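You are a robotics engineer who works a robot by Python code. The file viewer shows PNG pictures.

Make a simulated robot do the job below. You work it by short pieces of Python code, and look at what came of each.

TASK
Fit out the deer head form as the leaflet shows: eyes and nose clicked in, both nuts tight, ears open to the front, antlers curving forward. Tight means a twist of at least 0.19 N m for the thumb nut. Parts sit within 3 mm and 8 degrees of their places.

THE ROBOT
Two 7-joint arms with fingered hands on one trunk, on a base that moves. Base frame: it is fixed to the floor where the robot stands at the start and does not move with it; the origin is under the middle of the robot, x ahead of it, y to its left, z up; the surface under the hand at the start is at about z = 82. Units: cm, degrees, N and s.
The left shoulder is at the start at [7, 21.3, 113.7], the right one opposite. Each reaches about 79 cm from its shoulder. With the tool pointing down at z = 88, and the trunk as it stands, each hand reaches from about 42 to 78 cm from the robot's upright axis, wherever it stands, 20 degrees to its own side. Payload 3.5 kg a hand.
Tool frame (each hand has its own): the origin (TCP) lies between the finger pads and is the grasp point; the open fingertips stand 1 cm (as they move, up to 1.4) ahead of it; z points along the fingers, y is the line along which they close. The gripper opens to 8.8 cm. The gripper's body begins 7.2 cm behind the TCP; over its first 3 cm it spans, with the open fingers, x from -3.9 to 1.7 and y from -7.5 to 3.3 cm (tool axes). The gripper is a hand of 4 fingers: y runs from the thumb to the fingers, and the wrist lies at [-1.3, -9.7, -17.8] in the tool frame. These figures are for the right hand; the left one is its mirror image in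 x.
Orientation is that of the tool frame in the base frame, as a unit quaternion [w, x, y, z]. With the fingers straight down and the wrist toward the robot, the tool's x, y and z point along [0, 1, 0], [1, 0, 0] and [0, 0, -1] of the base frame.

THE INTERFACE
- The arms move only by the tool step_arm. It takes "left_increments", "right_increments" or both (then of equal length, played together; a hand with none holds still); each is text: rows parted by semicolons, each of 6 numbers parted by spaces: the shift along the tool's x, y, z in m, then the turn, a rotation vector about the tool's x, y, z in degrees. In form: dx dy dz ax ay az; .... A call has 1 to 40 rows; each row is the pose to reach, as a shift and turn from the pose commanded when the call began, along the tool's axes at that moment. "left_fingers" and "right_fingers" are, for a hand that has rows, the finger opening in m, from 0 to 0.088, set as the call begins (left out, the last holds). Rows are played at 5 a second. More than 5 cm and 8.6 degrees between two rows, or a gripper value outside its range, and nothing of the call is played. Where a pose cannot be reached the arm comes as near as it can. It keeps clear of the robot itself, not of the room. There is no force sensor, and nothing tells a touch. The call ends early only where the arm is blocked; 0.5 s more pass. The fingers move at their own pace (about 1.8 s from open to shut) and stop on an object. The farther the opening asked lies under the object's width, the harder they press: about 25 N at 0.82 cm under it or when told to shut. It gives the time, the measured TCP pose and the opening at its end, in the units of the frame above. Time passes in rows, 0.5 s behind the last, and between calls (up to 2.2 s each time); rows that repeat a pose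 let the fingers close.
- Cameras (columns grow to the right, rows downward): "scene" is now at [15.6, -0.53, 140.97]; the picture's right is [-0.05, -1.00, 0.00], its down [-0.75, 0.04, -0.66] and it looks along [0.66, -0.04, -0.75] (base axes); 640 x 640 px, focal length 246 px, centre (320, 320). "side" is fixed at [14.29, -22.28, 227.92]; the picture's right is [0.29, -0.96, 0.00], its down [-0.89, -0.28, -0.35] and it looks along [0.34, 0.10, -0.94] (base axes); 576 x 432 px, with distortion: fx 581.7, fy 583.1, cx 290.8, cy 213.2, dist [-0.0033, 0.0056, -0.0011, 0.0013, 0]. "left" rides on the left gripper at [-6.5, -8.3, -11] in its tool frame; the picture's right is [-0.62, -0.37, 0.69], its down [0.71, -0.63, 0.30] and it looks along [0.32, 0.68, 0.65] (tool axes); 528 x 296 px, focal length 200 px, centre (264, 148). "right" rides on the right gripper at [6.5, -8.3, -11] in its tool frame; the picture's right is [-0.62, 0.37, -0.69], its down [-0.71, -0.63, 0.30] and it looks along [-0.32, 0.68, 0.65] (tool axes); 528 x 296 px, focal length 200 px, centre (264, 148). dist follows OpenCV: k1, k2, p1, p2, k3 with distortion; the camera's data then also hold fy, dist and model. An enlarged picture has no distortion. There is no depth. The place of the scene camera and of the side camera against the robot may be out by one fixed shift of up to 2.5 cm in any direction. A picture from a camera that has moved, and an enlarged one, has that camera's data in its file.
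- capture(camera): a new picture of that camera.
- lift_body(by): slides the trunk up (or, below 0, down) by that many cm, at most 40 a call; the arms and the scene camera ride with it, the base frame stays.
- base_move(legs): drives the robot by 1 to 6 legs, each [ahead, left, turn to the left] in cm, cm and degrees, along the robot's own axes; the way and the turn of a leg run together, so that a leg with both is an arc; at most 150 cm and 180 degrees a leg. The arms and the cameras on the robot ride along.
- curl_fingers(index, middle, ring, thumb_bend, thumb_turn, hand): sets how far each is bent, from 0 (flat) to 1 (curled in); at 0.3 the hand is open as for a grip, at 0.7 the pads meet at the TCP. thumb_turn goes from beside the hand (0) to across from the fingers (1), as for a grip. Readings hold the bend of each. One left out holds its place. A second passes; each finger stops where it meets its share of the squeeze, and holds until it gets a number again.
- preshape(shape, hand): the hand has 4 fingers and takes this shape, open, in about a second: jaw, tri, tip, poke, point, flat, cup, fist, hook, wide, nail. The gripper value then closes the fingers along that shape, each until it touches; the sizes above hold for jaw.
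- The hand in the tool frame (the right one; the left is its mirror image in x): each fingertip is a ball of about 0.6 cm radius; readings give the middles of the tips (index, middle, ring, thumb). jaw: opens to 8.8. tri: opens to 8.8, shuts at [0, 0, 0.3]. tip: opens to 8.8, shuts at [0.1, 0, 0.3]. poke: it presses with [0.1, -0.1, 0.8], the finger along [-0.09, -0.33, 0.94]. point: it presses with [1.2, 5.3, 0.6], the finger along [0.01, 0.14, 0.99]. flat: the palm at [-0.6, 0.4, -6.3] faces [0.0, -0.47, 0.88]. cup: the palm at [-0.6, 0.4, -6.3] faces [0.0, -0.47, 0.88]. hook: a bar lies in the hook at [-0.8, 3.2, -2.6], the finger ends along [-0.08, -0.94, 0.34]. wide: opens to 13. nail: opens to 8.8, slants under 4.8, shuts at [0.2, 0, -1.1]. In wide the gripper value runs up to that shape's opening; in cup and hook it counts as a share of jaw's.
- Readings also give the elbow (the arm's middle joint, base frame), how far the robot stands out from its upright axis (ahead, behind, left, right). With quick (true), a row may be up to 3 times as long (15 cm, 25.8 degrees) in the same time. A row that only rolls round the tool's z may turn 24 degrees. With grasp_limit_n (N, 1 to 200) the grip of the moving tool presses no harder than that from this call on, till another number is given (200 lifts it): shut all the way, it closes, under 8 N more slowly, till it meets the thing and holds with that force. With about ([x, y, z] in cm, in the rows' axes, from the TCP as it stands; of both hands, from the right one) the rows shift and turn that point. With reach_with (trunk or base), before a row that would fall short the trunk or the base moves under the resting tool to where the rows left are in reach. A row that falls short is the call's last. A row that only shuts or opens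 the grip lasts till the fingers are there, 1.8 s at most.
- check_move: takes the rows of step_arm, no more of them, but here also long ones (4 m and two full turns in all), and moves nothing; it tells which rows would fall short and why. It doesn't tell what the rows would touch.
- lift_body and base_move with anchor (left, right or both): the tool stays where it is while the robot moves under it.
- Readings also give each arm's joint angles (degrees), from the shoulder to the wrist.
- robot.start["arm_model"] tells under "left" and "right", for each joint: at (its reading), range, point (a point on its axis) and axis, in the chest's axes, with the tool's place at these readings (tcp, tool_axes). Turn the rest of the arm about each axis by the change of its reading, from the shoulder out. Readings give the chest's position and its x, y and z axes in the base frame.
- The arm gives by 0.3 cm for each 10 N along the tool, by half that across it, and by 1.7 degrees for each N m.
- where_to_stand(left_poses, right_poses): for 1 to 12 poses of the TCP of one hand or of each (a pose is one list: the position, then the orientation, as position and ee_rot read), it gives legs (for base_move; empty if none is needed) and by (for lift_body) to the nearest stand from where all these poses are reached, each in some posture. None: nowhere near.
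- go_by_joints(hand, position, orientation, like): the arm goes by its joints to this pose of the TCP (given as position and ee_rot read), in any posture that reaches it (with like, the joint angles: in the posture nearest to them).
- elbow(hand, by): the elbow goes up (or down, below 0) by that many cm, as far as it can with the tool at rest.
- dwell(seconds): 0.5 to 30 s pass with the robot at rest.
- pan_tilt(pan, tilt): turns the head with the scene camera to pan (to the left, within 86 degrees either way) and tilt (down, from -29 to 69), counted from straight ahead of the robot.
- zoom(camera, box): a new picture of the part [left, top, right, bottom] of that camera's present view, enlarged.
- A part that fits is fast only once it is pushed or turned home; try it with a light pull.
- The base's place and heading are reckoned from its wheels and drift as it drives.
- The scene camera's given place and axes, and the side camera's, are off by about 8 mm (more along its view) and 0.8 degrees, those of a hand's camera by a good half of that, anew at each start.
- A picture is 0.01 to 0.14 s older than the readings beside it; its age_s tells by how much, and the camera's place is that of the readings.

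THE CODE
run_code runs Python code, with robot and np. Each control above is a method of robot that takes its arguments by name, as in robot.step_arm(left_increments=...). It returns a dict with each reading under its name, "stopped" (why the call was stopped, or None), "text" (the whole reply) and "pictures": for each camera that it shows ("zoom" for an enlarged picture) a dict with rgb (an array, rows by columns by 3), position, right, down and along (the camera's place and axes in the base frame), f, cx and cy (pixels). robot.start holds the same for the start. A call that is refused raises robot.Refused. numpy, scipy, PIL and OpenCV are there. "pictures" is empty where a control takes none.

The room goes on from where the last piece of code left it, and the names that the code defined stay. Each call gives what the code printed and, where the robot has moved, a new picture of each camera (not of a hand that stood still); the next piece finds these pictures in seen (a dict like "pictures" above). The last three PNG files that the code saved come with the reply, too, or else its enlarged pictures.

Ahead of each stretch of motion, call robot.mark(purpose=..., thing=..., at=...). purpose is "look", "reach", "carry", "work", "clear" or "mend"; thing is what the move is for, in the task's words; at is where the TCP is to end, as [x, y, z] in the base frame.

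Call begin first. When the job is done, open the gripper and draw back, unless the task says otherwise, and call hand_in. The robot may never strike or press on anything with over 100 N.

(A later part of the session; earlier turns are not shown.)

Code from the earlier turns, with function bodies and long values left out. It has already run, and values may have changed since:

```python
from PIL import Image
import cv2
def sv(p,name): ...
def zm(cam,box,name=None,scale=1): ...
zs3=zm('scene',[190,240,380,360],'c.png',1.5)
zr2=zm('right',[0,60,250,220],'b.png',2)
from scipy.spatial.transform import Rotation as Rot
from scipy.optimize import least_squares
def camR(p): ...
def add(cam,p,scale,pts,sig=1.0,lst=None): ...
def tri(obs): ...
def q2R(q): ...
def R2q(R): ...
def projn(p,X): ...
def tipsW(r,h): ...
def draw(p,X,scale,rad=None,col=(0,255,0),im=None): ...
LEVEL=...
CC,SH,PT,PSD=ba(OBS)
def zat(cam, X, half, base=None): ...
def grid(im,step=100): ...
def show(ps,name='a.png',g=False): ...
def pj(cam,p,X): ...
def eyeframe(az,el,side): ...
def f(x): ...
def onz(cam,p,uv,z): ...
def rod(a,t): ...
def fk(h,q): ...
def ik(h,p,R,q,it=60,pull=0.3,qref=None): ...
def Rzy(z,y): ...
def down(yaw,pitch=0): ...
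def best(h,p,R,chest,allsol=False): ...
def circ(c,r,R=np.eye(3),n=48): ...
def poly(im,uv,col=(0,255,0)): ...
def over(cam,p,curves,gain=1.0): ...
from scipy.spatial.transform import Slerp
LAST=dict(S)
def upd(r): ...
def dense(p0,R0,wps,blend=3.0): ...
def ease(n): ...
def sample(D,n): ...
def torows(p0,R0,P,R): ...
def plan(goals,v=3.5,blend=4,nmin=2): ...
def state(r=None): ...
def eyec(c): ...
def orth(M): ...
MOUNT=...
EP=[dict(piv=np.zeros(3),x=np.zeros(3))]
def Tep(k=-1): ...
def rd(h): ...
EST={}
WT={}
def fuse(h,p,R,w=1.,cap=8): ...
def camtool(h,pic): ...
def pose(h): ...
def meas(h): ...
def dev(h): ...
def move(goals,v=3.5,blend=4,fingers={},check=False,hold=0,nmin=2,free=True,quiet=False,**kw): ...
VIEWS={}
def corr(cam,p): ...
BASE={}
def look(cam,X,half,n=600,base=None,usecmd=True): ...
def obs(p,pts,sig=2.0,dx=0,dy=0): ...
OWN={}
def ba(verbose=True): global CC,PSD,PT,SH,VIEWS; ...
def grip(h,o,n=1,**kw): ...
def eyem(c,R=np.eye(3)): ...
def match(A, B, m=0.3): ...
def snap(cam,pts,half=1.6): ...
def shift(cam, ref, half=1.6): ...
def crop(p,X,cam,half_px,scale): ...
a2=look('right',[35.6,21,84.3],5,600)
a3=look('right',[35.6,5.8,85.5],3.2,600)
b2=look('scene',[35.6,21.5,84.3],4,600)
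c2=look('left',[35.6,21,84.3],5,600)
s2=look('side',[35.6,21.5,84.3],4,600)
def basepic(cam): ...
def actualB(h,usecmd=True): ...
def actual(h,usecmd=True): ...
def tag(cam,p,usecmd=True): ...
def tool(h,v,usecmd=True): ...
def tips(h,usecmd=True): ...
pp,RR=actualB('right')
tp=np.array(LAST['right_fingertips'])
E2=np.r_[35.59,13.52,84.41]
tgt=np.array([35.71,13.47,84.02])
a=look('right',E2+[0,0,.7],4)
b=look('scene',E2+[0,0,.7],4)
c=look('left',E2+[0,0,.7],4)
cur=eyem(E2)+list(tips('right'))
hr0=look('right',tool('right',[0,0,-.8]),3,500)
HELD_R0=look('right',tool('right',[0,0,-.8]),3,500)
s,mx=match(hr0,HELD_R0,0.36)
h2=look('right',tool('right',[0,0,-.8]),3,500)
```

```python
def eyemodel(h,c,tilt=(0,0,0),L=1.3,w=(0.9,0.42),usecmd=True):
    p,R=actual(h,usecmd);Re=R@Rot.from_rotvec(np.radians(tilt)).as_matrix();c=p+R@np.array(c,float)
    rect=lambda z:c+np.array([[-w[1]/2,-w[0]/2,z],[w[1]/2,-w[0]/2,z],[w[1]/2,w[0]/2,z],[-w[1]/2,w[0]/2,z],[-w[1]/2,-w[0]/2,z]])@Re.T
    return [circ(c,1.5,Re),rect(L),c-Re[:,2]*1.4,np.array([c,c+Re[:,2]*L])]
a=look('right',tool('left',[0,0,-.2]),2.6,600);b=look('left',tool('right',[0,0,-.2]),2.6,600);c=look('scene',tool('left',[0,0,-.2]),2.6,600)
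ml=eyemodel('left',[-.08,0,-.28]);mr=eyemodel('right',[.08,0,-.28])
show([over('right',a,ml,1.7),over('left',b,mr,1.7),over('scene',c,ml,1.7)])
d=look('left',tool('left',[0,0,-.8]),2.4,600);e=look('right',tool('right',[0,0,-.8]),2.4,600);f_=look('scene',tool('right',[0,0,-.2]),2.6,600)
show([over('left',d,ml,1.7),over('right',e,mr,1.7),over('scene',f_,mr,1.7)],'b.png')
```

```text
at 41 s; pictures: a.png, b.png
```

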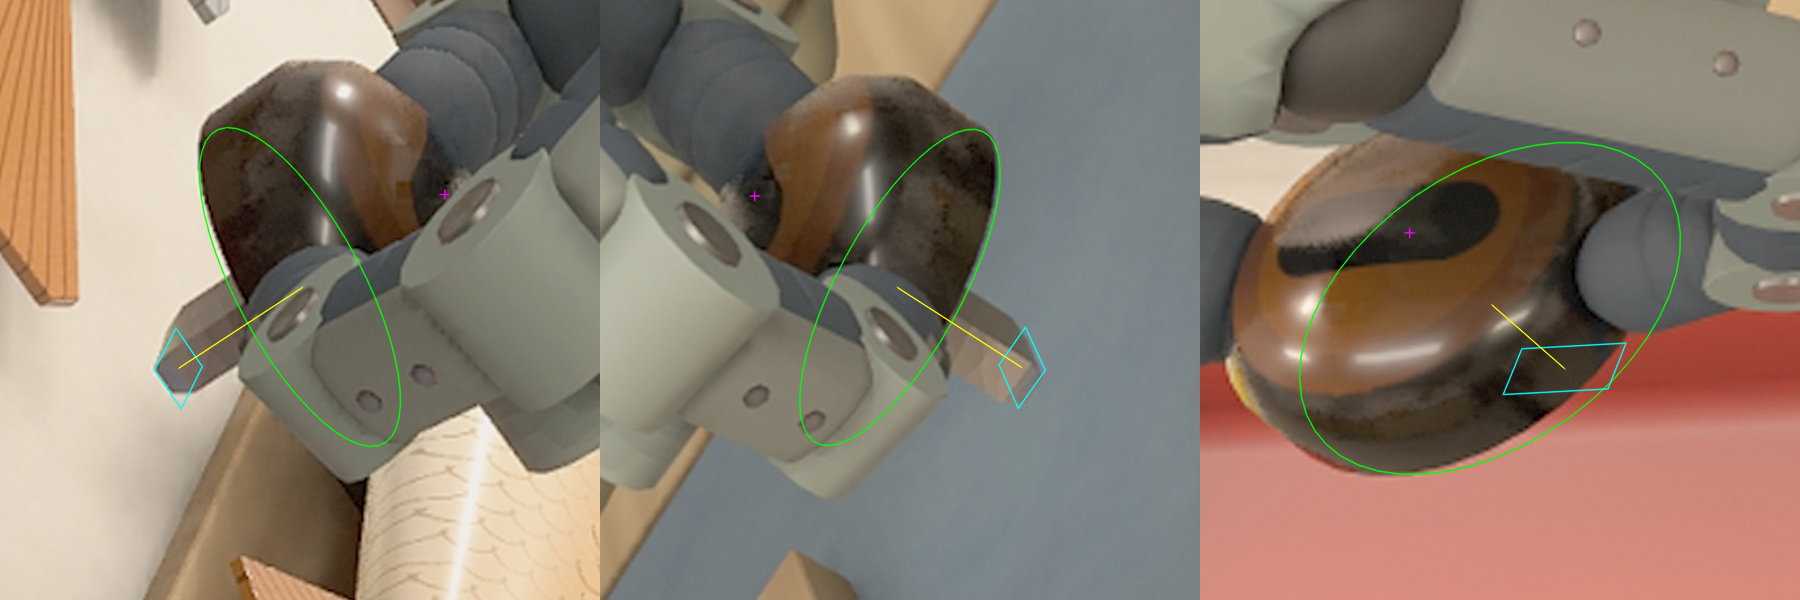

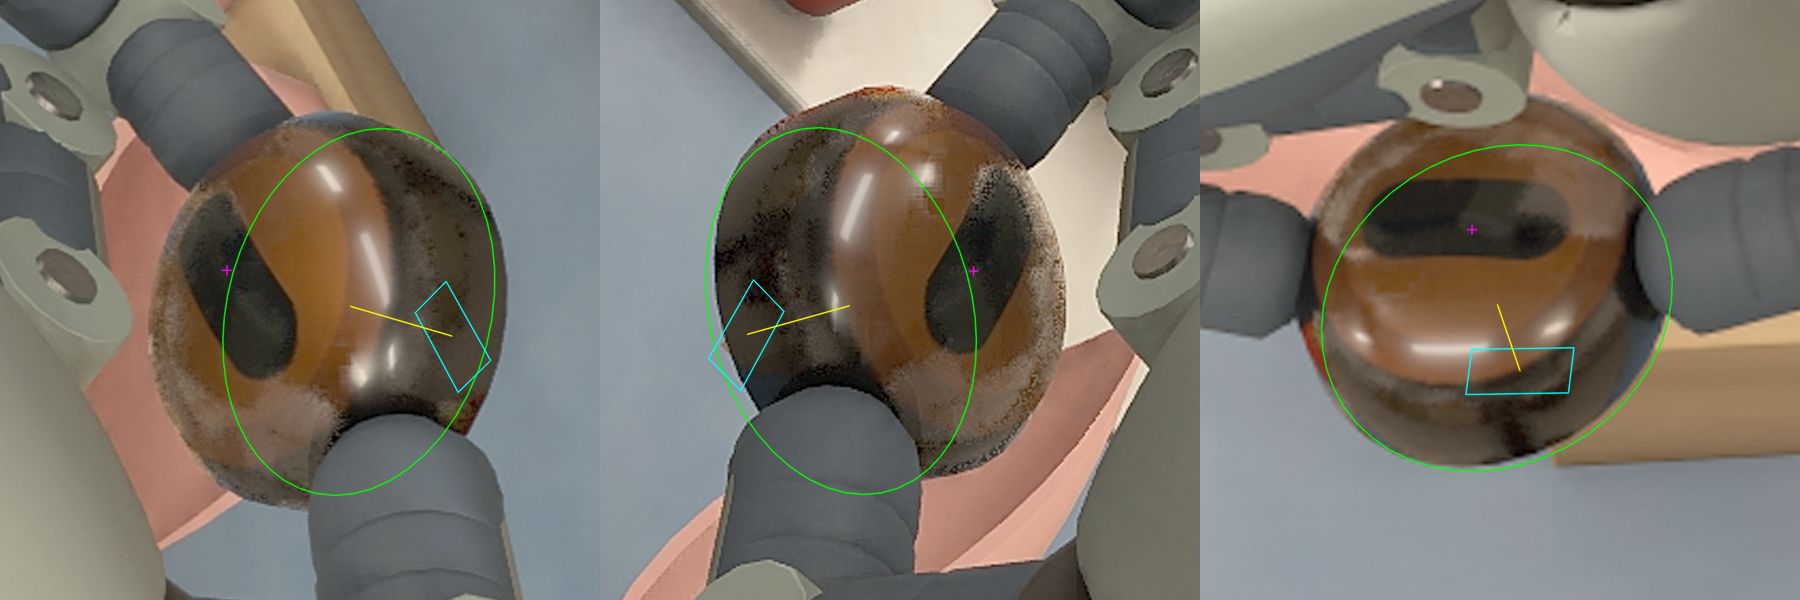

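```python
def odo():
    x,y,t=LAST['robot x, y, heading'];return Rot.from_euler('z',t,degrees=True).as_matrix(),np.array([x,y,0.])
def drive(legs,**kw):
    R0,t0=odo();old=EP[-1];Rt,tt=Tep()
    r=upd(robot.base_move(legs=legs,**kw));R1,t1=odo()
    EP.append(dict(piv=t1.copy(),x=np.r_[(Rt@t1+tt-t1)[:2],old['x'][2]]))
    for h in EST:
        p,R=EST[h]
        if kw.get('anchor') in(h,'both'): EST[h]=rd(h);WT[h]=1;continue
        EST[h]=(R1@R0.T@(p-t0)+t1,R1@R0.T@R);WT[h]=2;print(h,dev(h));fuse(h,*rd(h))
    if r['stopped']:print('STOPPED',r['text'])
    print('base',LAST['robot x, y, heading']);return r
def trunk(by,**kw):
    z0=LAST['chest position'][2];r=upd(robot.lift_body(by=by,**kw))
    for h in EST:
        if kw.get('anchor') not in(h,'both'): EST[h]=(EST[h][0]+[0,0,by],EST[h][1])
        WT[h]=2;print(h,dev(h));fuse(h,*rd(h))
    return r
def sheet(cam,names,half=1.5,n=300,name='a.png',gain=1.4,per=6):
    ps={};ims=[]
    for k in names:
        p=look(cam,PT[k],half,n);ps[k]=p;im=over(cam,p,[PT[k]],gain);cv2.putText(im,k,(3,14),0,.5,(255,255,255),1);ims.append(im)
    while len(ims)%per and len(ims)>per: ims.append(np.zeros_like(ims[0]))
    Image.fromarray(np.vstack([np.hstack(ims[i:i+per]) for i in range(0,len(ims),per)])).save(name);return ps
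def sheetobs(ps,pts,n=300,sig=2.0):
    for k,(u,v) in pts.items(): obs(ps[k],{k:(u%n,v%n)},sig)
robot.mark(purpose='carry',thing='eyes',at=[54.8,-43,100])
drive([[0,-25,0]])
state()
```

```text
left (array([0.42, 0.42, 0.08]), array([-0.07, -0.1 ,  0.24]))
right (array([-0.5 , -0.14, -0.1 ]), array([0.  , 0.  , 0.39]))
base [-0.3, -24.8, 0.6]
left [ 35.27   4.56 103.96] z [-0.001, -0.001, -1.0] y [0.013, -1.0, 0.001] open 2.68 q [146.3, 76.8, 42.2, 116.4, 64.8, -41.8, -132.4] elb [13.15, 24.63, 126.8]
right [ 35.61 -16.35 104.04] z [0.0, 0.0, -1.0] y [0.023, 1.0, 0.0] open 2.61 q [123.3, 15.8, 65.7, 116.7, 25.9, -10.9, -67.7] elb [32.35, -51.52, 135.56]
t 43.7 stopped None base [-0.3, -24.8, 0.6] chest [0.23, -24.89, 120.77]
at 44 s; pictures: scene, right, left, side
```

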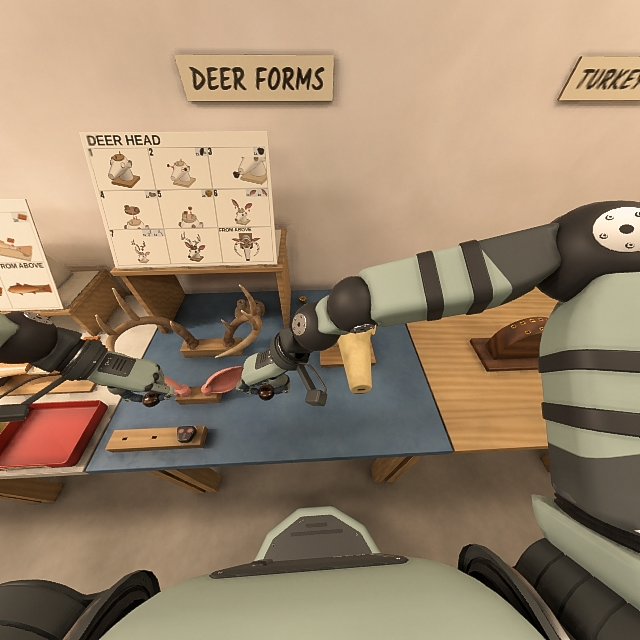

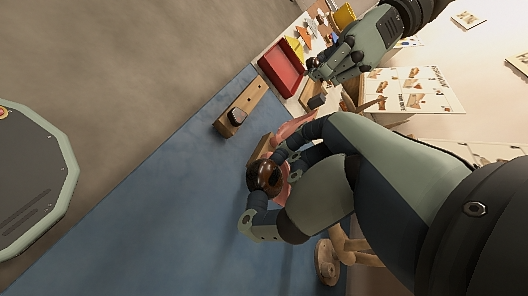

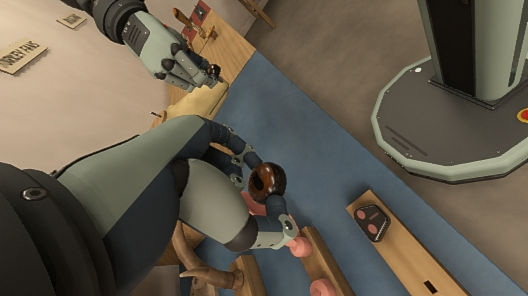

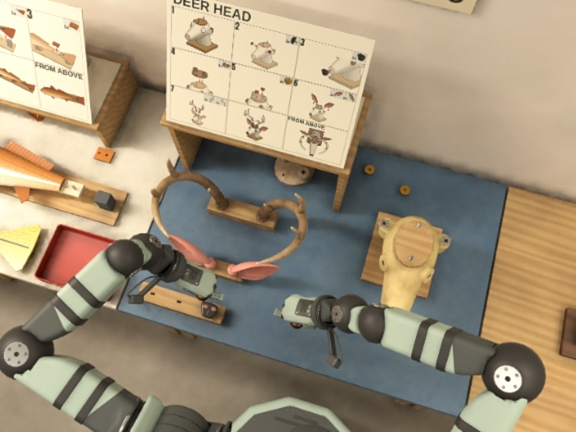

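```python
for h in EST:
    p1,R1=rd(h);p2,R2=camtool(h,basepic(h));EST[h]=((p1+p2)/2,orth(R1+R2));WT[h]=2
def drive(legs,**kw):
    old=EP[-1];Rt,tt=Tep();pre={h:actualB(h) for h in EST}
    r=upd(robot.base_move(legs=legs,**kw));R1,t1=odo()
    EP.append(dict(piv=t1.copy(),x=np.r_[(Rt@t1+tt-t1)[:2],old['x'][2]]))
    post={h:actualB(h,False) for h in EST};hs=[h for h in EST if kw.get('anchor') not in(h,'both')]
    if hs:
        yaw=np.mean([Rot.from_matrix(post[h][1]@pre[h][1].T).as_rotvec()[2] for h in hs]);Rz=Rot.from_euler('z',yaw).as_matrix()
        t=np.mean([post[h][0]-Rz@pre[h][0] for h in hs],0)*[1,1,0]
    for h in EST:
        if h in hs: EST[h]=(Rz@EST[h][0]+t,Rz@EST[h][1]);WT[h]=3
        else: EST[h]=post[h];WT[h]=2
    if r['stopped']:print('STOPPED',r['text'])
    print('base',LAST['robot x, y, heading']);return r
ps=sheet('scene',['rackFL','hole1','rackFR','nose','baseFL','baseFR','nut1','antRt2','antRtip','antLt2','shelfR','arackFL'])
```

```text
at 44 s; pictures: a.png
```

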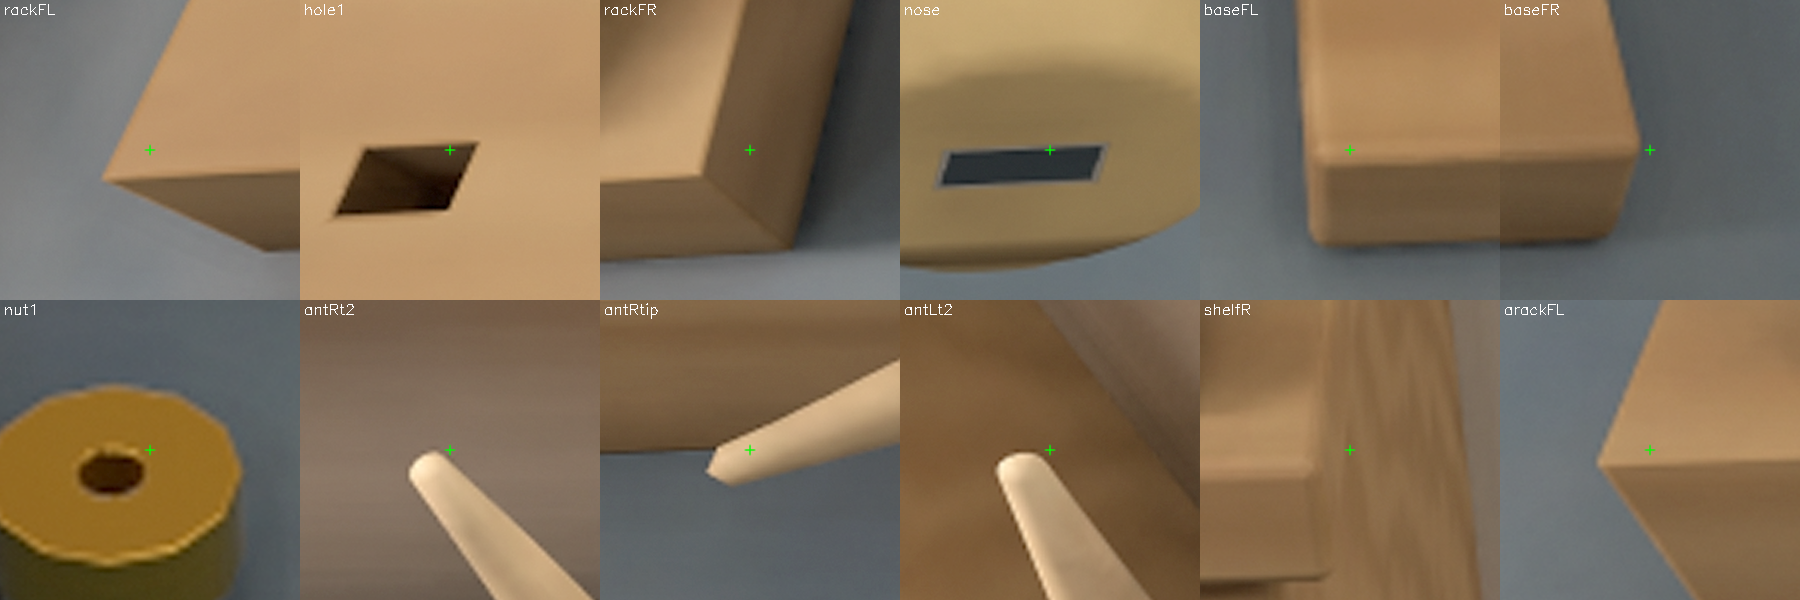

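```python
sheetobs(ps,dict(rackFL=(103,179),hole1=(407,179),rackFR=(702,175),nose=(1021,166),nut1=(111,470),arackFL=(1598,464)),sig=3)
sheetobs(ps,dict(antRt2=(426,467),antRtip=(718,467),antLt2=(1021,467),shelfR=(1312,470),baseFL=(1320,156),baseFR=(1636,148)),sig=7)
ba()
for n in('eyeL','eyeR','nose','studF_top','antRtip','antRt1','antRt2','antRt3','antLtip','antLt1','shelfR','arackFL','arackFR','arackBR','plS1','plS2','plH1','plH2','nut1','nut2'): print(n,PT[n],PSD[n])
def chain(pts,rs,step=0.7):
    pts=np.array(pts,float);rs=np.broadcast_to(rs,len(pts));out=[]
    for i in range(len(pts)-1):
        n=max(1,int(np.linalg.norm(pts[i+1]-pts[i])/step))
        for t in np.arange(n)/n: out.append(np.r_[pts[i]*(1-t)+pts[i+1]*t,rs[i]*(1-t)+rs[i+1]*t])
    out.append(np.r_[pts[-1],rs[-1]]);return np.array(out)
def handsph(h,op=4.0,shape='jaw'):
    W=np.array([-1.3,-9.7,-17.8]);a=np.array([0,.605,.796]);o=op/2+.65
    L=[np.array([np.r_[W,3.9],np.r_[W+4.5*a,4.1]]),
       chain([W+8*a+[1,0,0],W+12*a+[1.5,.3,-.3],[.5,1.8,-6.3]],[2.6,2.2,1.5],1.5),chain([W+8*a+[-1,0,0],W+12*a+[-1.2,.3,-.3],[-2.5,1.8,-6.3]],[2.6,2.2,1.5],1.5),
       chain([[0,-3,-8.5],[0,-2.5-o*.45,-5.2],[0,-1.6-o*.7,-2.2],[0,-o,.2]] if shape!='nail' else [[0,-3,-8.5],[0,-3.6,-5.2],[0,-o-2.1,-1.4],[0,-o,-1.1]],[2,1.3,.9,.7],1),
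       chain([W+5*a+[3,0,0],[5,-8.5,-14.5],[7,-9.3,-12]],[1.3,1.1,1.1],1.2),np.array([[7,-9.3,-12,2.3]])]
    for x in(.7,-.8,-2.3): L.append(chain([[x,2,-6],[x,2.2+o*.6,-3.3],[x,1.3+o*.85,-1.2],[x,o,.3]] if shape!='nail' else [[x,2,-6],[x,2.6+o*.6,-3.6],[x,o+1.6,-1.5 if x>0 else -3],[x,o,-1.1 if x>0 else -3]],[.9,.85,.75,.62],1))
    A=np.vstack(L)
    if h=='left':A[:,0]*=-1
    return A
def place(A,p,R): return np.c_[p+A[:,:3]@R.T,A[:,3]]
def chestW():
    Rt,t=Tep();Ro,_=odo();return Rt@np.array(LAST['chest position'])+t,Rt@Ro
def armsph(h,q,ch=None):
    c,Rc=chestW() if ch is None else ch
    pts=fk(h,q)[2]@Rc.T+c
    return np.vstack([chain([pts[1],pts[2],pts[3]],[6,5,4.9],3),chain([pts[3],(pts[3]+pts[4])/2,pts[4],pts[5]],[4.9,4.1,3.9,3.3],2)])
def drawsph(cam,p,A,im=None,col=(0,255,0)):
    if im is None: im=np.clip(255*(p['rgb']/255.)**(1/1.3),0,255).astype(np.uint8).copy()
    uv,d=projn(corr(cam,p),A[:,:3])
    for (u,v),dd,r in zip(uv,d,A[:,3]):
        if dd>2 and abs(u)<1e4 and abs(v)<1e4: cv2.circle(im,(int(u*16),int(v*16)),int(16*r*p['f']/dd),col,1,cv2.LINE_AA,4)
    return im
a=look('scene',[58,-3,96],16,800);b=look('side',[58,-3,96],16,800)
HS=np.vstack([place(handsph(h,2.7,'nail'),*actual(h)) for h in EST]+[armsph(h,LAST[h+'_joint angles']) for h in EST])
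show([a,b],'a.png',g=True)
c=look('side',[35,-25,118],30,800);d=look('left',tool('right',[0,-5,-10]),15,800)
show([drawsph('side',c,HS),drawsph('left',d,place(handsph('right',2.7,'nail'),*actual('right')))],'b.png')
```

```text
rms 0.54 stand [ 0.13 -0.23 -0.1 ] [0.12 0.14 0.12]
[[ 0.21  0.33 -1.23  0.6   0.19  0.    0.43  0.44  0.64  0.11  0.13  0.1 ]
 [-0.03 -0.42  0.81  0.06 -0.05  0.09  0.44  0.45  0.63  0.13  0.14  0.1 ]
 [ 0.02  0.06 -0.17  0.31 -0.38 -0.44  0.06  0.08  0.09  0.15  0.11  0.13]
 [-0.06  0.04 -0.36 -0.16 -0.06 -0.04  0.07  0.08  0.07  0.15  0.12  0.13]] [-0.26 -0.04 -0.18]
  out arackFL ('left', 0) [-2.67 -0.88]
  out baseFL ('left', 8.4) [-3.19 -0.04]
eyeL [ 55.33 -31.35  99.66] [0.11 0.08 0.1 ]
eyeR [ 55.36 -41.99  99.66] [0.14 0.12 0.1 ]
nose [ 40.13 -36.73  95.69] [0.11 0.08 0.1 ]
studF_top [ 56.78 -36.65 105.28] [0.11 0.09 0.09]
antRtip [ 46.    -4.3  102.43] [0.06 0.05 0.07]
antRt1 [61.61 -0.91 97.8 ] [0.14 0.07 0.17]
antRt2 [ 61.39  -8.74 110.15] [0.12 0.06 0.1 ]
antRt3 [ 54.33  -9.92 108.52] [0.1  0.06 0.11]
antLtip [ 46.02  16.35 102.44] [0.07 0.06 0.07]
antLt1 [61.6  12.95 97.8 ] [0.18 0.09 0.18]
shelfR [ 70.26 -18.48 108.59] [0.21 0.08 0.15]
arackFL [60.47 15.   85.63] [0.11 0.1  0.15]
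arackFR [60.49 -2.99 85.62] [0.12 0.08 0.16]
arackBR [64.89 -3.02 85.63] [0.14 0.09 0.16]
plS1 [82.13 -0.03 85.08] [0.24 0.12 0.23]
plS2 [78.02 -5.97 85.08] [0.18 0.1  0.22]
plH1 [76.8  -0.71 82.83] [0.18 0.1  0.24]
plH2 [83.51 -5.24 82.83] [0.26 0.12 0.25]
nut1 [ 84.97 -22.81  83.45] [0.2  0.11 0.19]
nut2 [ 81.85 -33.31  83.45] [0.2  0.13 0.19]
at 44 s; pictures: a.png, b.png
```

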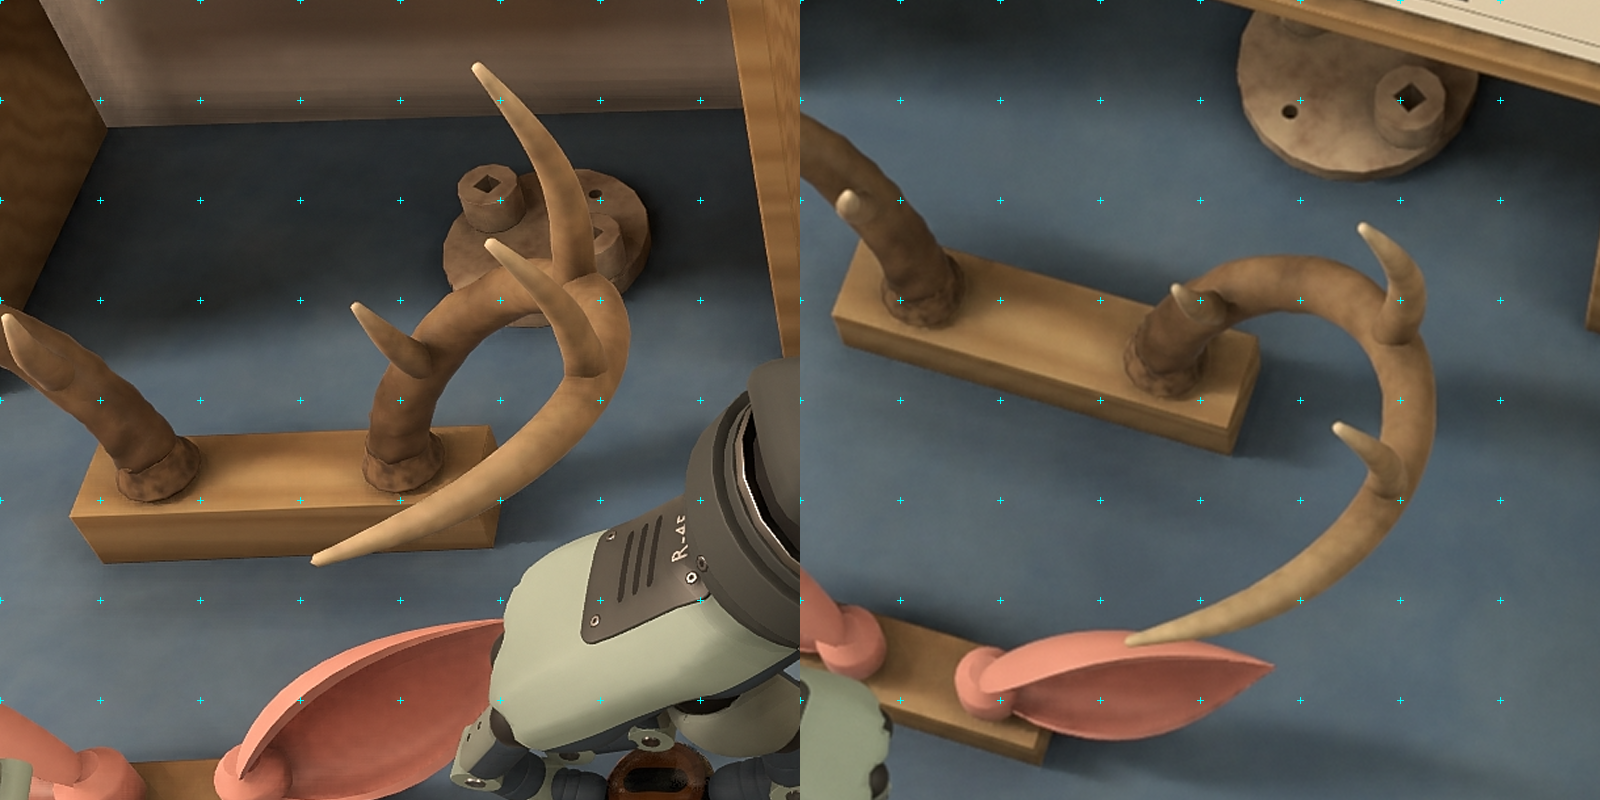

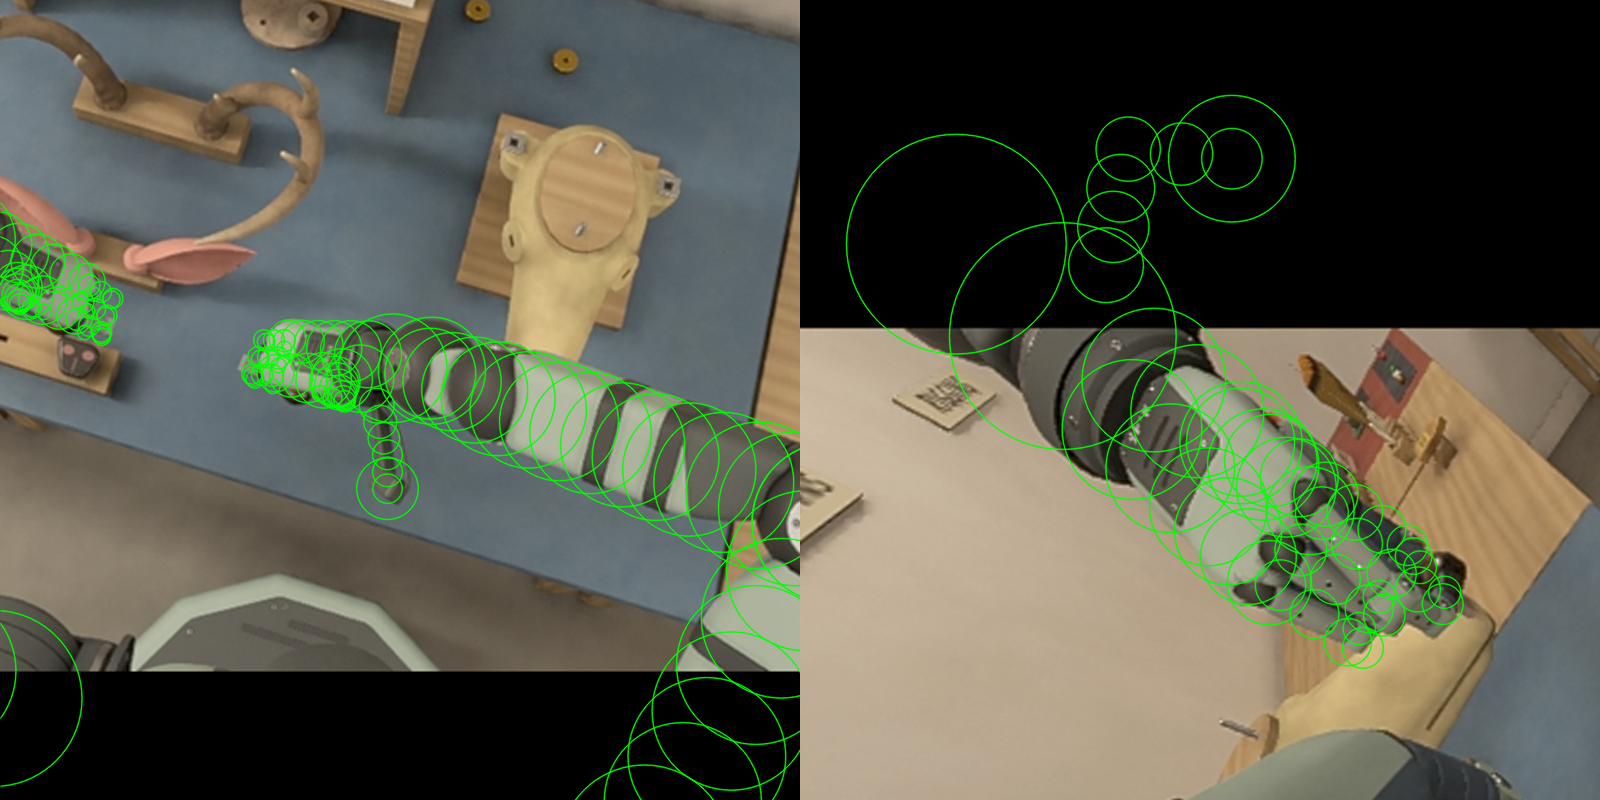

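```python
from scipy.interpolate import BSpline
data=[('scene',a,1,[(403,465),(403,410),(420,360),(460,320),(520,288),(600,320),(590,380),(555,425),(490,478),(400,525),(317,560)]),
('side',b,1,[(367,362),(372,335),(400,305),(445,290),(500,282),(555,300),(590,335),(608,390),(605,440),(583,500),(540,555),(480,598),(410,625),(330,641)]),
('scene',zs3,1.5,[(588,607),(598,560),(625,515),(670,480),(720,462),(770,458),(815,475),(835,515),(822,560),(785,600),(740,628),(698,646)]),
('right',zr2,2,[(342,285),(375,270),(420,268),(470,272),(520,300),(548,350),(548,400),(525,450),(480,490),(400,520),(300,540),(180,548),(50,545)])]
C0=np.array([(62.7,0.5,86.2),(62.7,.3,90),(64,-3,96),(63,-9,100),(56,-11,102),(49,-8,102.5),(46,-4.3,102.4)]);kn=np.r_[0,0,0,np.linspace(0,1,5),1,1,1];tt=np.linspace(0,1,400)
def f(x):
    C=x.reshape(-1,3);X=BSpline(kn,C,3)(tt);out=[((C-C0)*0.3).ravel(),(C[-1]-PT['antRtip'])*30,(C[0,2:]-86.2)*30]
    for cam,p,s,uv in data:
        U=pj(cam,p,X);uv=np.array(uv)/s
        out.append(U[0]-uv[0]);T=np.gradient(U,axis=0);T/=np.linalg.norm(T,axis=1)[:,None]
        i=np.linalg.norm(U[None]-uv[1:,None],axis=2).argmin(1);d=uv[1:]-U[i];out.append(d[:,0]*T[i,1]-d[:,1]*T[i,0])
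    return np.concatenate(out)
r=least_squares(f,C0.ravel());AC=BSpline(kn,r.x.reshape(-1,3),3)(np.linspace(0,1,21));print(np.abs(r.fun).max());print(AC)
def near(p): return AC[np.linalg.norm(AC-p,axis=1).argmin()]
ANT_R=np.vstack([chain(AC,np.interp(np.linspace(0,1,21),[0,.05,.1,.5,.75,.9,1],[1.7,1.6,1.3,1.1,.95,.7,.3])),
  chain([[63.2,-1.6,93.2],[62.3,-1.6,95.5],PT['antRt1']],[.8,.6,.3]),chain([[61.3,-9.2,101],[61.8,-9.8,105.5],PT['antRt2']],[.9,.75,.3]),chain([[54.5,-10.4,102],[54.7,-10.8,105.5],PT['antRt3']],[.8,.65,.3])])
YM=6.02
def mir(A,y=YM): B=A.copy();B[:,1]=2*y-B[:,1];return B
ANT_L=mir(ANT_R)
EAR_R=np.vstack([chain([[47,2.9,85.5],[47,2.9,87]],[1.5,1.5]),chain([[47,2,87],[47.8,-1,88.5],[48.4,-4,90.3],[48.8,-7,92.3],[49,-9.05,93.7]],[1.2,2.3,2.7,1.7,.3])]);EAR_L=mir(EAR_R,5.98)
YF=-36.68
FORM=np.vstack([chain([[42,YF,95.6],[51,YF,96.1],[58,YF,96.5],[62.5,YF,96.5]],[2.5,4,5.9,6.1],1),chain([[64,YF,92],[66,YF,85]],[5,6],1.5),chain([[65,YF+7.3,99-1],[65,YF+7.3,95]],[1.6,1.7]),chain([[65,YF-7.3,99-1],[65,YF-7.3,95]],[1.6,1.7]),chain([[56.8,YF,102],[56.8,YF,105]],.35),chain([[64.8,YF,102],[64.8,YF,105]],.35)])
BOX={'table':([29.6,-200,76],[92,200,81.8]),'shelf':([70.2,-18.6,107],[92,27,108.6]),'legR':([70.9,-17.6,81],[92,-16.2,108]),'legL':([70.9,24.4,81],[92,25.9,108]),'wall':([92,-200,0],[100,200,200]),'leaflet':([71.5,-17.5,108.6],[92,26,140]),
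 'arack':([60.45,-3.05,81],[64.95,15.05,85.65]),'erack':([44.9,.35,81],[49.2,11.65,84.8]),'rack':([33.3,1.8,81],[37.9,24.2,84.45]),'fbase':([54.8,-45.3,81],[74,-28.2,83.3]),'ftop':([56,YF-3.5,99],[66,YF+3.5,102.7])}
ENV={'antR':ANT_R,'antL':ANT_L,'earR':EAR_R,'earL':EAR_L,'form':FORM}
def clear(A,skip=()):
    out={}
    for k,B in ENV.items():
        if k not in skip: out[k]=(np.linalg.norm(A[:,None,:3]-B[None,:,:3],axis=2)-A[:,None,3]-B[None,:,3]).min()
    for k,(lo,hi) in BOX.items():
        if k not in skip: out[k]=(np.linalg.norm(np.maximum(np.maximum(lo-A[:,:3],A[:,:3]-hi),0),axis=1)-A[:,3]).min()
    return out
def sweep(out,op=3,shape='jaw',skip=(),extra={},lim=4):
    c,Rc=chestW();bodies={}
    for h,(P,R) in out.items():
        q=np.array(LAST[h+'_joint angles']);H=handsph(h,op,shape);worst={};mg=99;bodies[h]=[]
        if h in extra: H=np.vstack([H,extra[h]])
        for i,(p,Q) in enumerate(zip(P,R)):
            q,e,m,pts=ik(h,Rc.T@(p-c),Rc.T@Q,q,14,pull=0.05);mg=min(mg,m)
            A=np.vstack([place(H,p,Q),armsph(h,q)]);bodies[h].append(A)
            for k,v in clear(A,skip).items():
                if v<worst.get(k,(99,))[0]: worst[k]=(round(float(v),1),i)
        print(h,'joint margin',round(mg),'last q',np.round(q),'err',round(e,2),{k:v for k,v in worst.items() if v[0]<lim})
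    o={'left':'right','right':'left'}
    for h in list(bodies)[:1]:
        B=bodies.get(o[h],[np.vstack([place(handsph(o[h],op,shape),*pose(o[h])),armsph(o[h],LAST[o[h]+'_joint angles'])])]*len(bodies[h]))
        print('arm-arm',round(min((np.linalg.norm(A[:,None,:3]-C[None,:,:3],axis=2)-A[:,None,3]-C[None,:,3]).min() for A,C in zip(bodies[h],B)),1))
show([drawsph('scene',a,np.vstack([ANT_R,ANT_L,EAR_R])),drawsph('side',b,np.vstack([ANT_R,ANT_L,EAR_R]))])
def eyepose(side,gap,c):
    n,hh,u=eyeframe(63.4,20,side);R=Rzy(-n,-hh);return PT['eyeL' if side>0 else 'eyeR']+n*gap-R@np.array(c,float),R
CL=np.array([-.08,-.04,-.22]);CR=np.array([.08,.1,-.28])
def mid(R0,R1,t): return Slerp([0,1],Rot.from_matrix([R0,R1]))(t).as_matrix()
pl,Rl=eyepose(1,4.5,CL);pr,Rr=eyepose(-1,4.5,CR)
G={'left':[([38,-14,106],mid(pose('left')[1],Rl,.45)),([47,-24,104],mid(pose('left')[1],Rl,.9)),(pl,Rl)],'right':[([37,-36,109],mid(pose('right')[1],Rr,.3)),([46,-50,106],mid(pose('right')[1],Rr,.85)),(pr,Rr)]}
o=move(G,check=True,v=2.8);sweep(o,2.7,'nail')
```

```text
6.271360613854881
[[ 62.38   0.4   86.19]
 [ 63.06   0.04  88.49]
 [ 63.62  -0.75  90.38]
 [ 64.05  -1.85  91.9 ]
 [ 64.33  -3.11  93.15]
 [ 64.44  -4.41  94.18]
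 [ 64.38  -5.63  95.06]
 [ 64.13  -6.76  95.83]
 [ 63.7   -7.79  96.5 ]
 [ 63.07  -8.74  97.1 ]
 [ 62.25  -9.6   97.66]
 [ 61.22 -10.38  98.19]
 [ 60.01 -11.02  98.7 ]
 [ 58.63 -11.48  99.21]
 [ 57.07 -11.72  99.7 ]
 [ 55.37 -11.68 100.18]
 [ 53.53 -11.3  100.67]
 [ 51.62 -10.49 101.14]
 [ 49.68  -9.12 101.6 ]
 [ 47.79  -7.1  102.03]
 [ 45.99  -4.3  102.44]]
26 rows every row is in reach
left fingertips at the last pose, as now bent (base frame): [[54.7, -25.7, 101.6], [51.1, -23.2, 102.1], [50.5, -22.4, 100.9], [51.2, -27.3, 101.7]]
right fingertips at the last pose, as now bent (base frame): [[54.7, -47.0, 101.7], [51.1, -49.5, 102.0], [50.5, -50.3, 101.0], [51.2, -45.3, 101.6]]
left joint margin 7 last q [ 81.  33.  65. 115. -24.  56. -23.] err 0.0 {}
right joint margin 10 last q [ 99.  72.  44. 118. -23.  20. -22.] err 0.0 {}
arm-arm 11.9
at 44 s; pictures: scene, side, a.png
```

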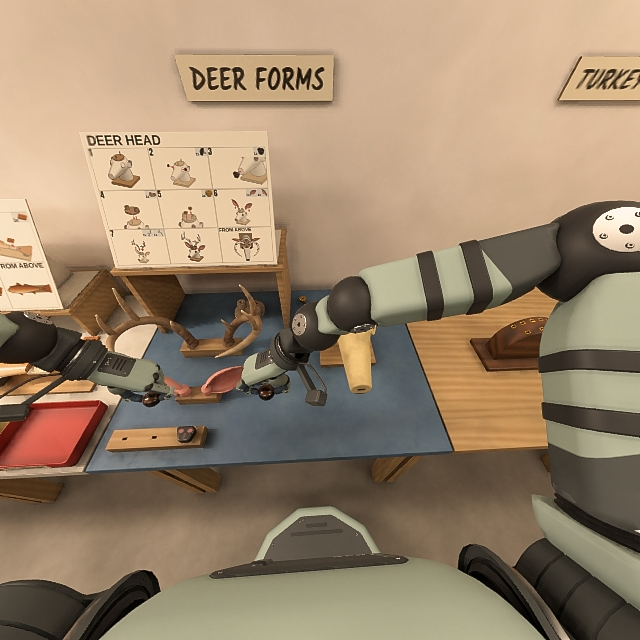

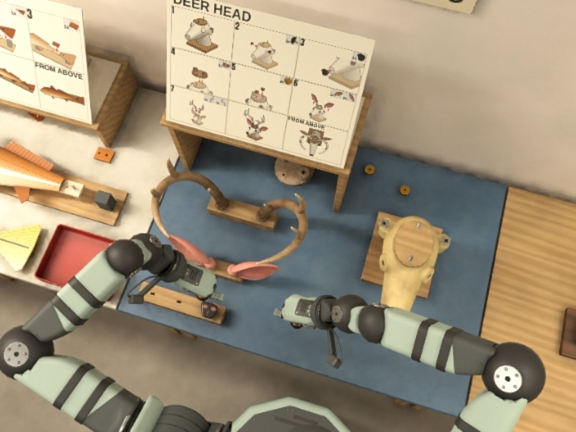

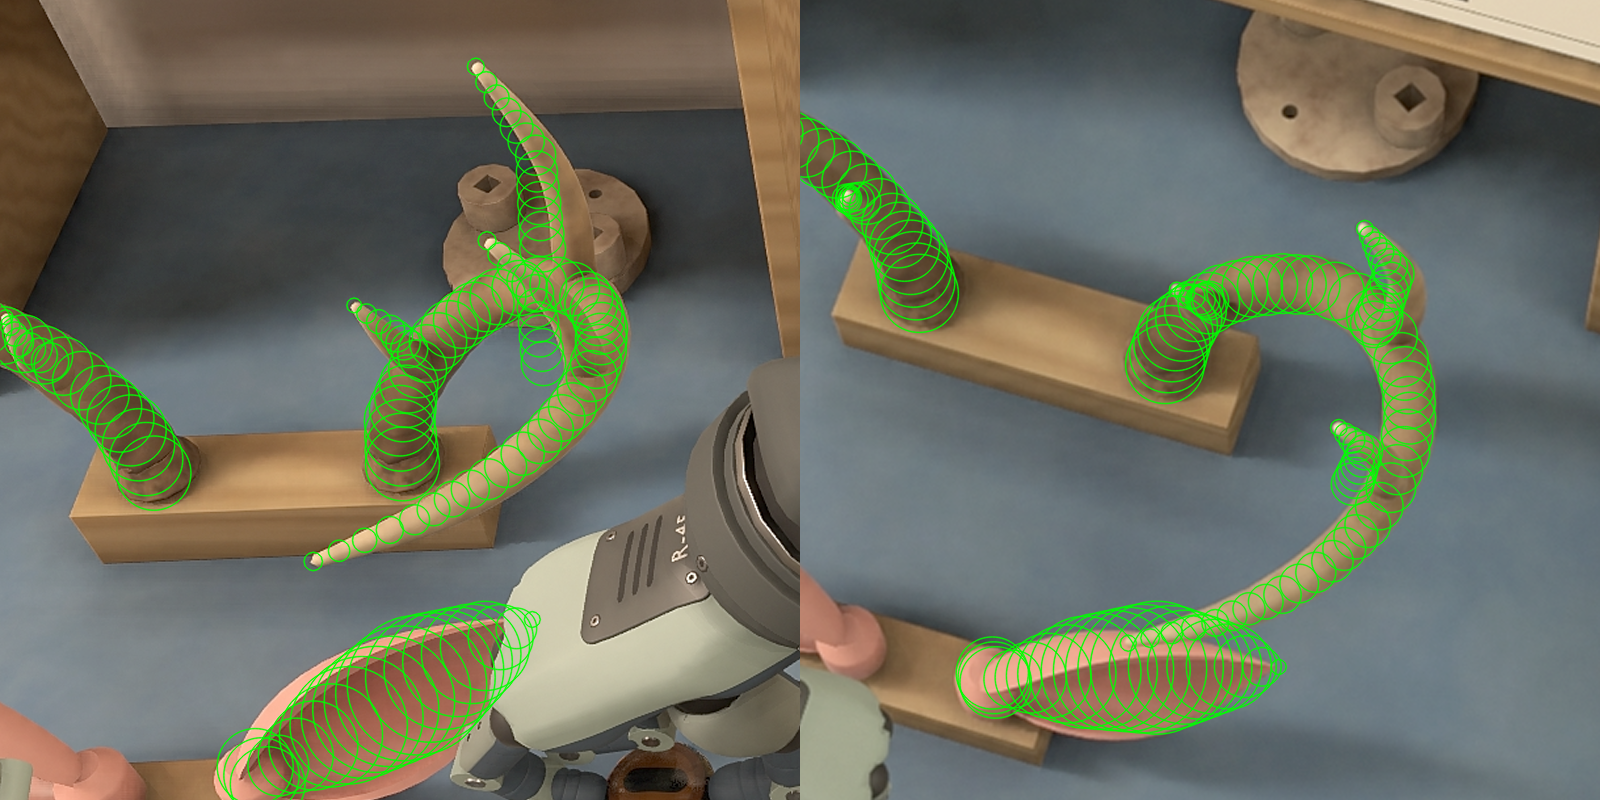

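```python
ANT_R=np.vstack([chain(AC,np.interp(np.linspace(0,1,21),[0,.05,.1,.5,.75,.9,1],[1.7,1.6,1.3,1.15,1.0,.8,.35])),
  chain([[63.6,-1.6,91.8],[62.1,-1.6,95.2],PT['antRt1']],[.9,.7,.3]),chain([[61.2,-10.4,98.5],[61.6,-10.5,104.5],PT['antRt2']],[.95,.8,.3]),chain([[54.3,-11.5,100.5],[54.6,-11.4,104.5],PT['antRt3']],[.85,.7,.3])])
ENV['antR']=ANT_R;ENV['antL']=mir(ANT_R)
move(G,v=2.8)
state()
def slot(side,w=1.16,hh_=0.69):
    n,hh,u=eyeframe(63.4,20,side);c=PT['eyeL' if side>0 else 'eyeR']
    return np.array([c+a*hh*w/2+b*u*hh_/2 for a,b in[(1,1),(1,-1),(-1,-1),(-1,1),(1,1)]])
ims={}
for h,side,c,nm in(('left',1,CL,'a.png'),('right',-1,CR,'b.png')):
    X=(PT['eyeL' if side>0 else 'eyeR']*.6+tool(h,c)*.4);m=eyemodel(h,c,L=1.4)+[slot(side)]
    ims[h]=[look(cam,X,4.2,600) for cam in(h,'scene','side')]
    show([over(p['cam'],p,m,1.5) for p in ims[h]],nm)
```

```text
left 26 rows; at [ 53.56 -27.71 101.05] dev(tool) [ 0.11  0.11 -0.02] [-0.19  0.25  0.22] open 2.6
right 26 rows; at [ 53.48 -45.52 101.03] dev(tool) [ 0.13  0.06 -0.2 ] [-0.11  0.09 -0.11] open 2.6
left [ 53.58 -27.68 101.02] z [0.422, -0.839, -0.343] y [0.894, 0.448, 0.002] open 2.6 q [85.6, 32.1, 60.0, 116.5, -25.7, 57.5, -20.1] elb [32.65, 10.06, 117.24]
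right [ 53.48 -45.57 101.09] z [0.421, 0.84, -0.342] y [0.894, -0.448, 0.001] open 2.6 q [106.3, 69.9, 34.7, 119.3, -26.6, 20.3, -21.0] elb [19.08, -73.28, 121.73]
t 50.0 stopped None base [-0.3, -24.79, 0.6] chest [0.2, -25.08, 120.68]
at 50 s; pictures: scene, right, left, side, a.png, b.png
```

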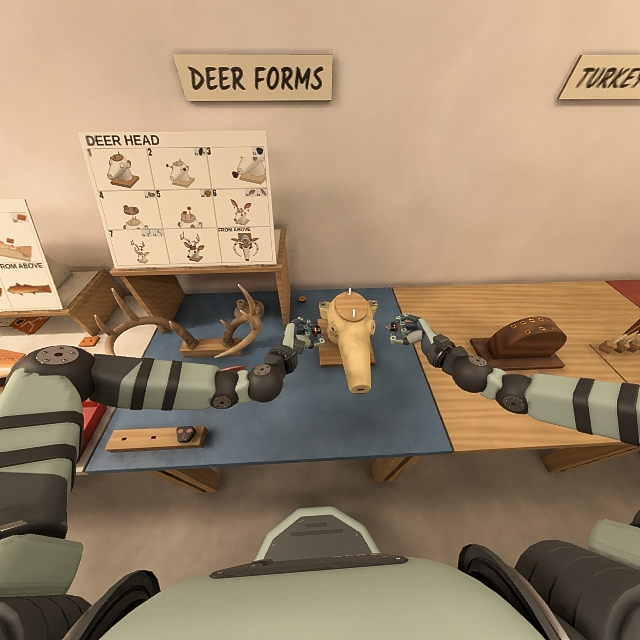

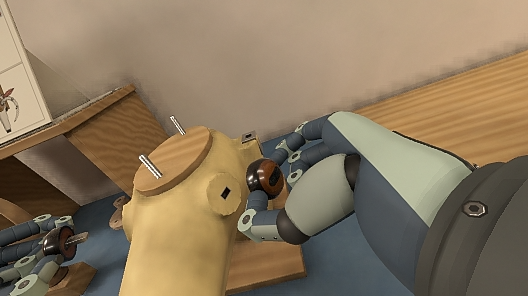

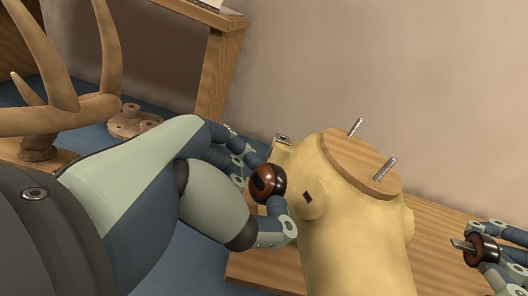

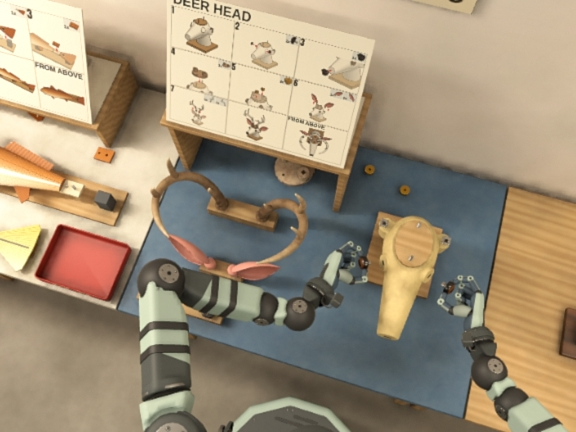

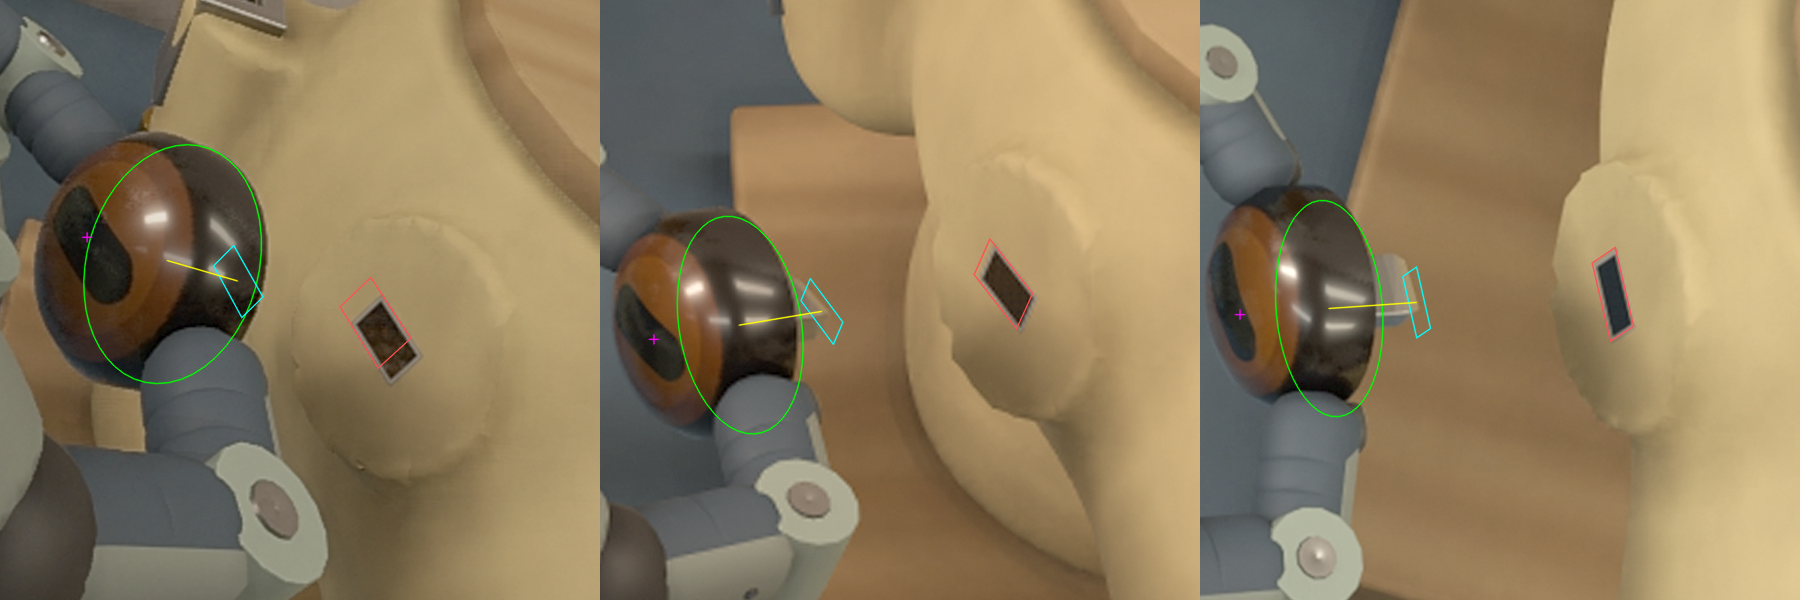

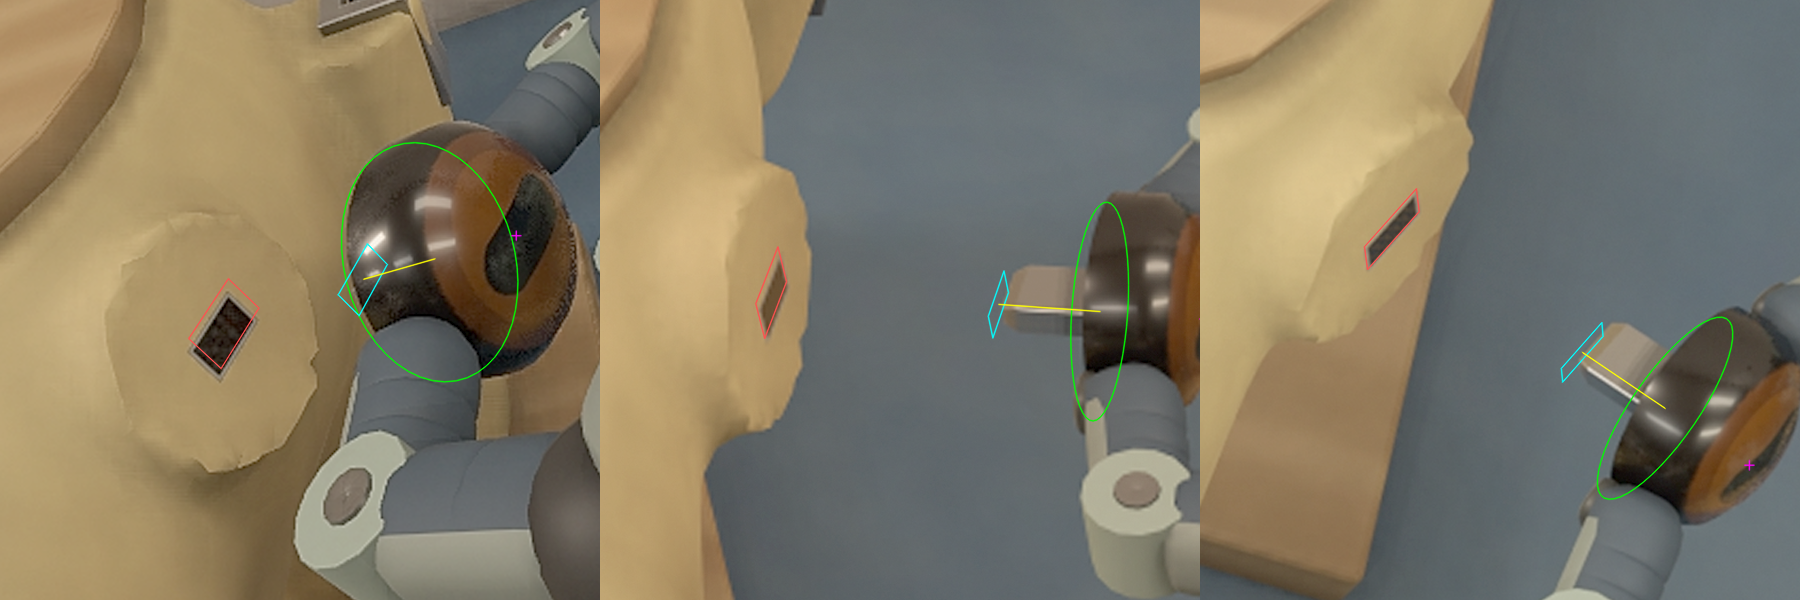

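```python
pl_=sheet('left',['eyeL','studF_top','studB_top','studF_bot','earL','plS2'],half=1.2,name='a.png')
pr_=sheet('right',['eyeR','studF_top','studB_top','studF_bot','earR','shelfR'],half=1.2,name='b.png')
ps=sheet('scene',['eyeL','eyeR','studF_top','studB_top','studF_bot','studB_bot','earL','earR','nose','hole1','rackFR','nut1'],half=1.2,name='c.png')
Image.fromarray(np.vstack([np.array(Image.open(n)) for n in('a.png','b.png','c.png')])).save('d.png')
import os
for n in('a.png','b.png','c.png'): os.remove(n)
```

```text
at 50 s; pictures: d.png
```

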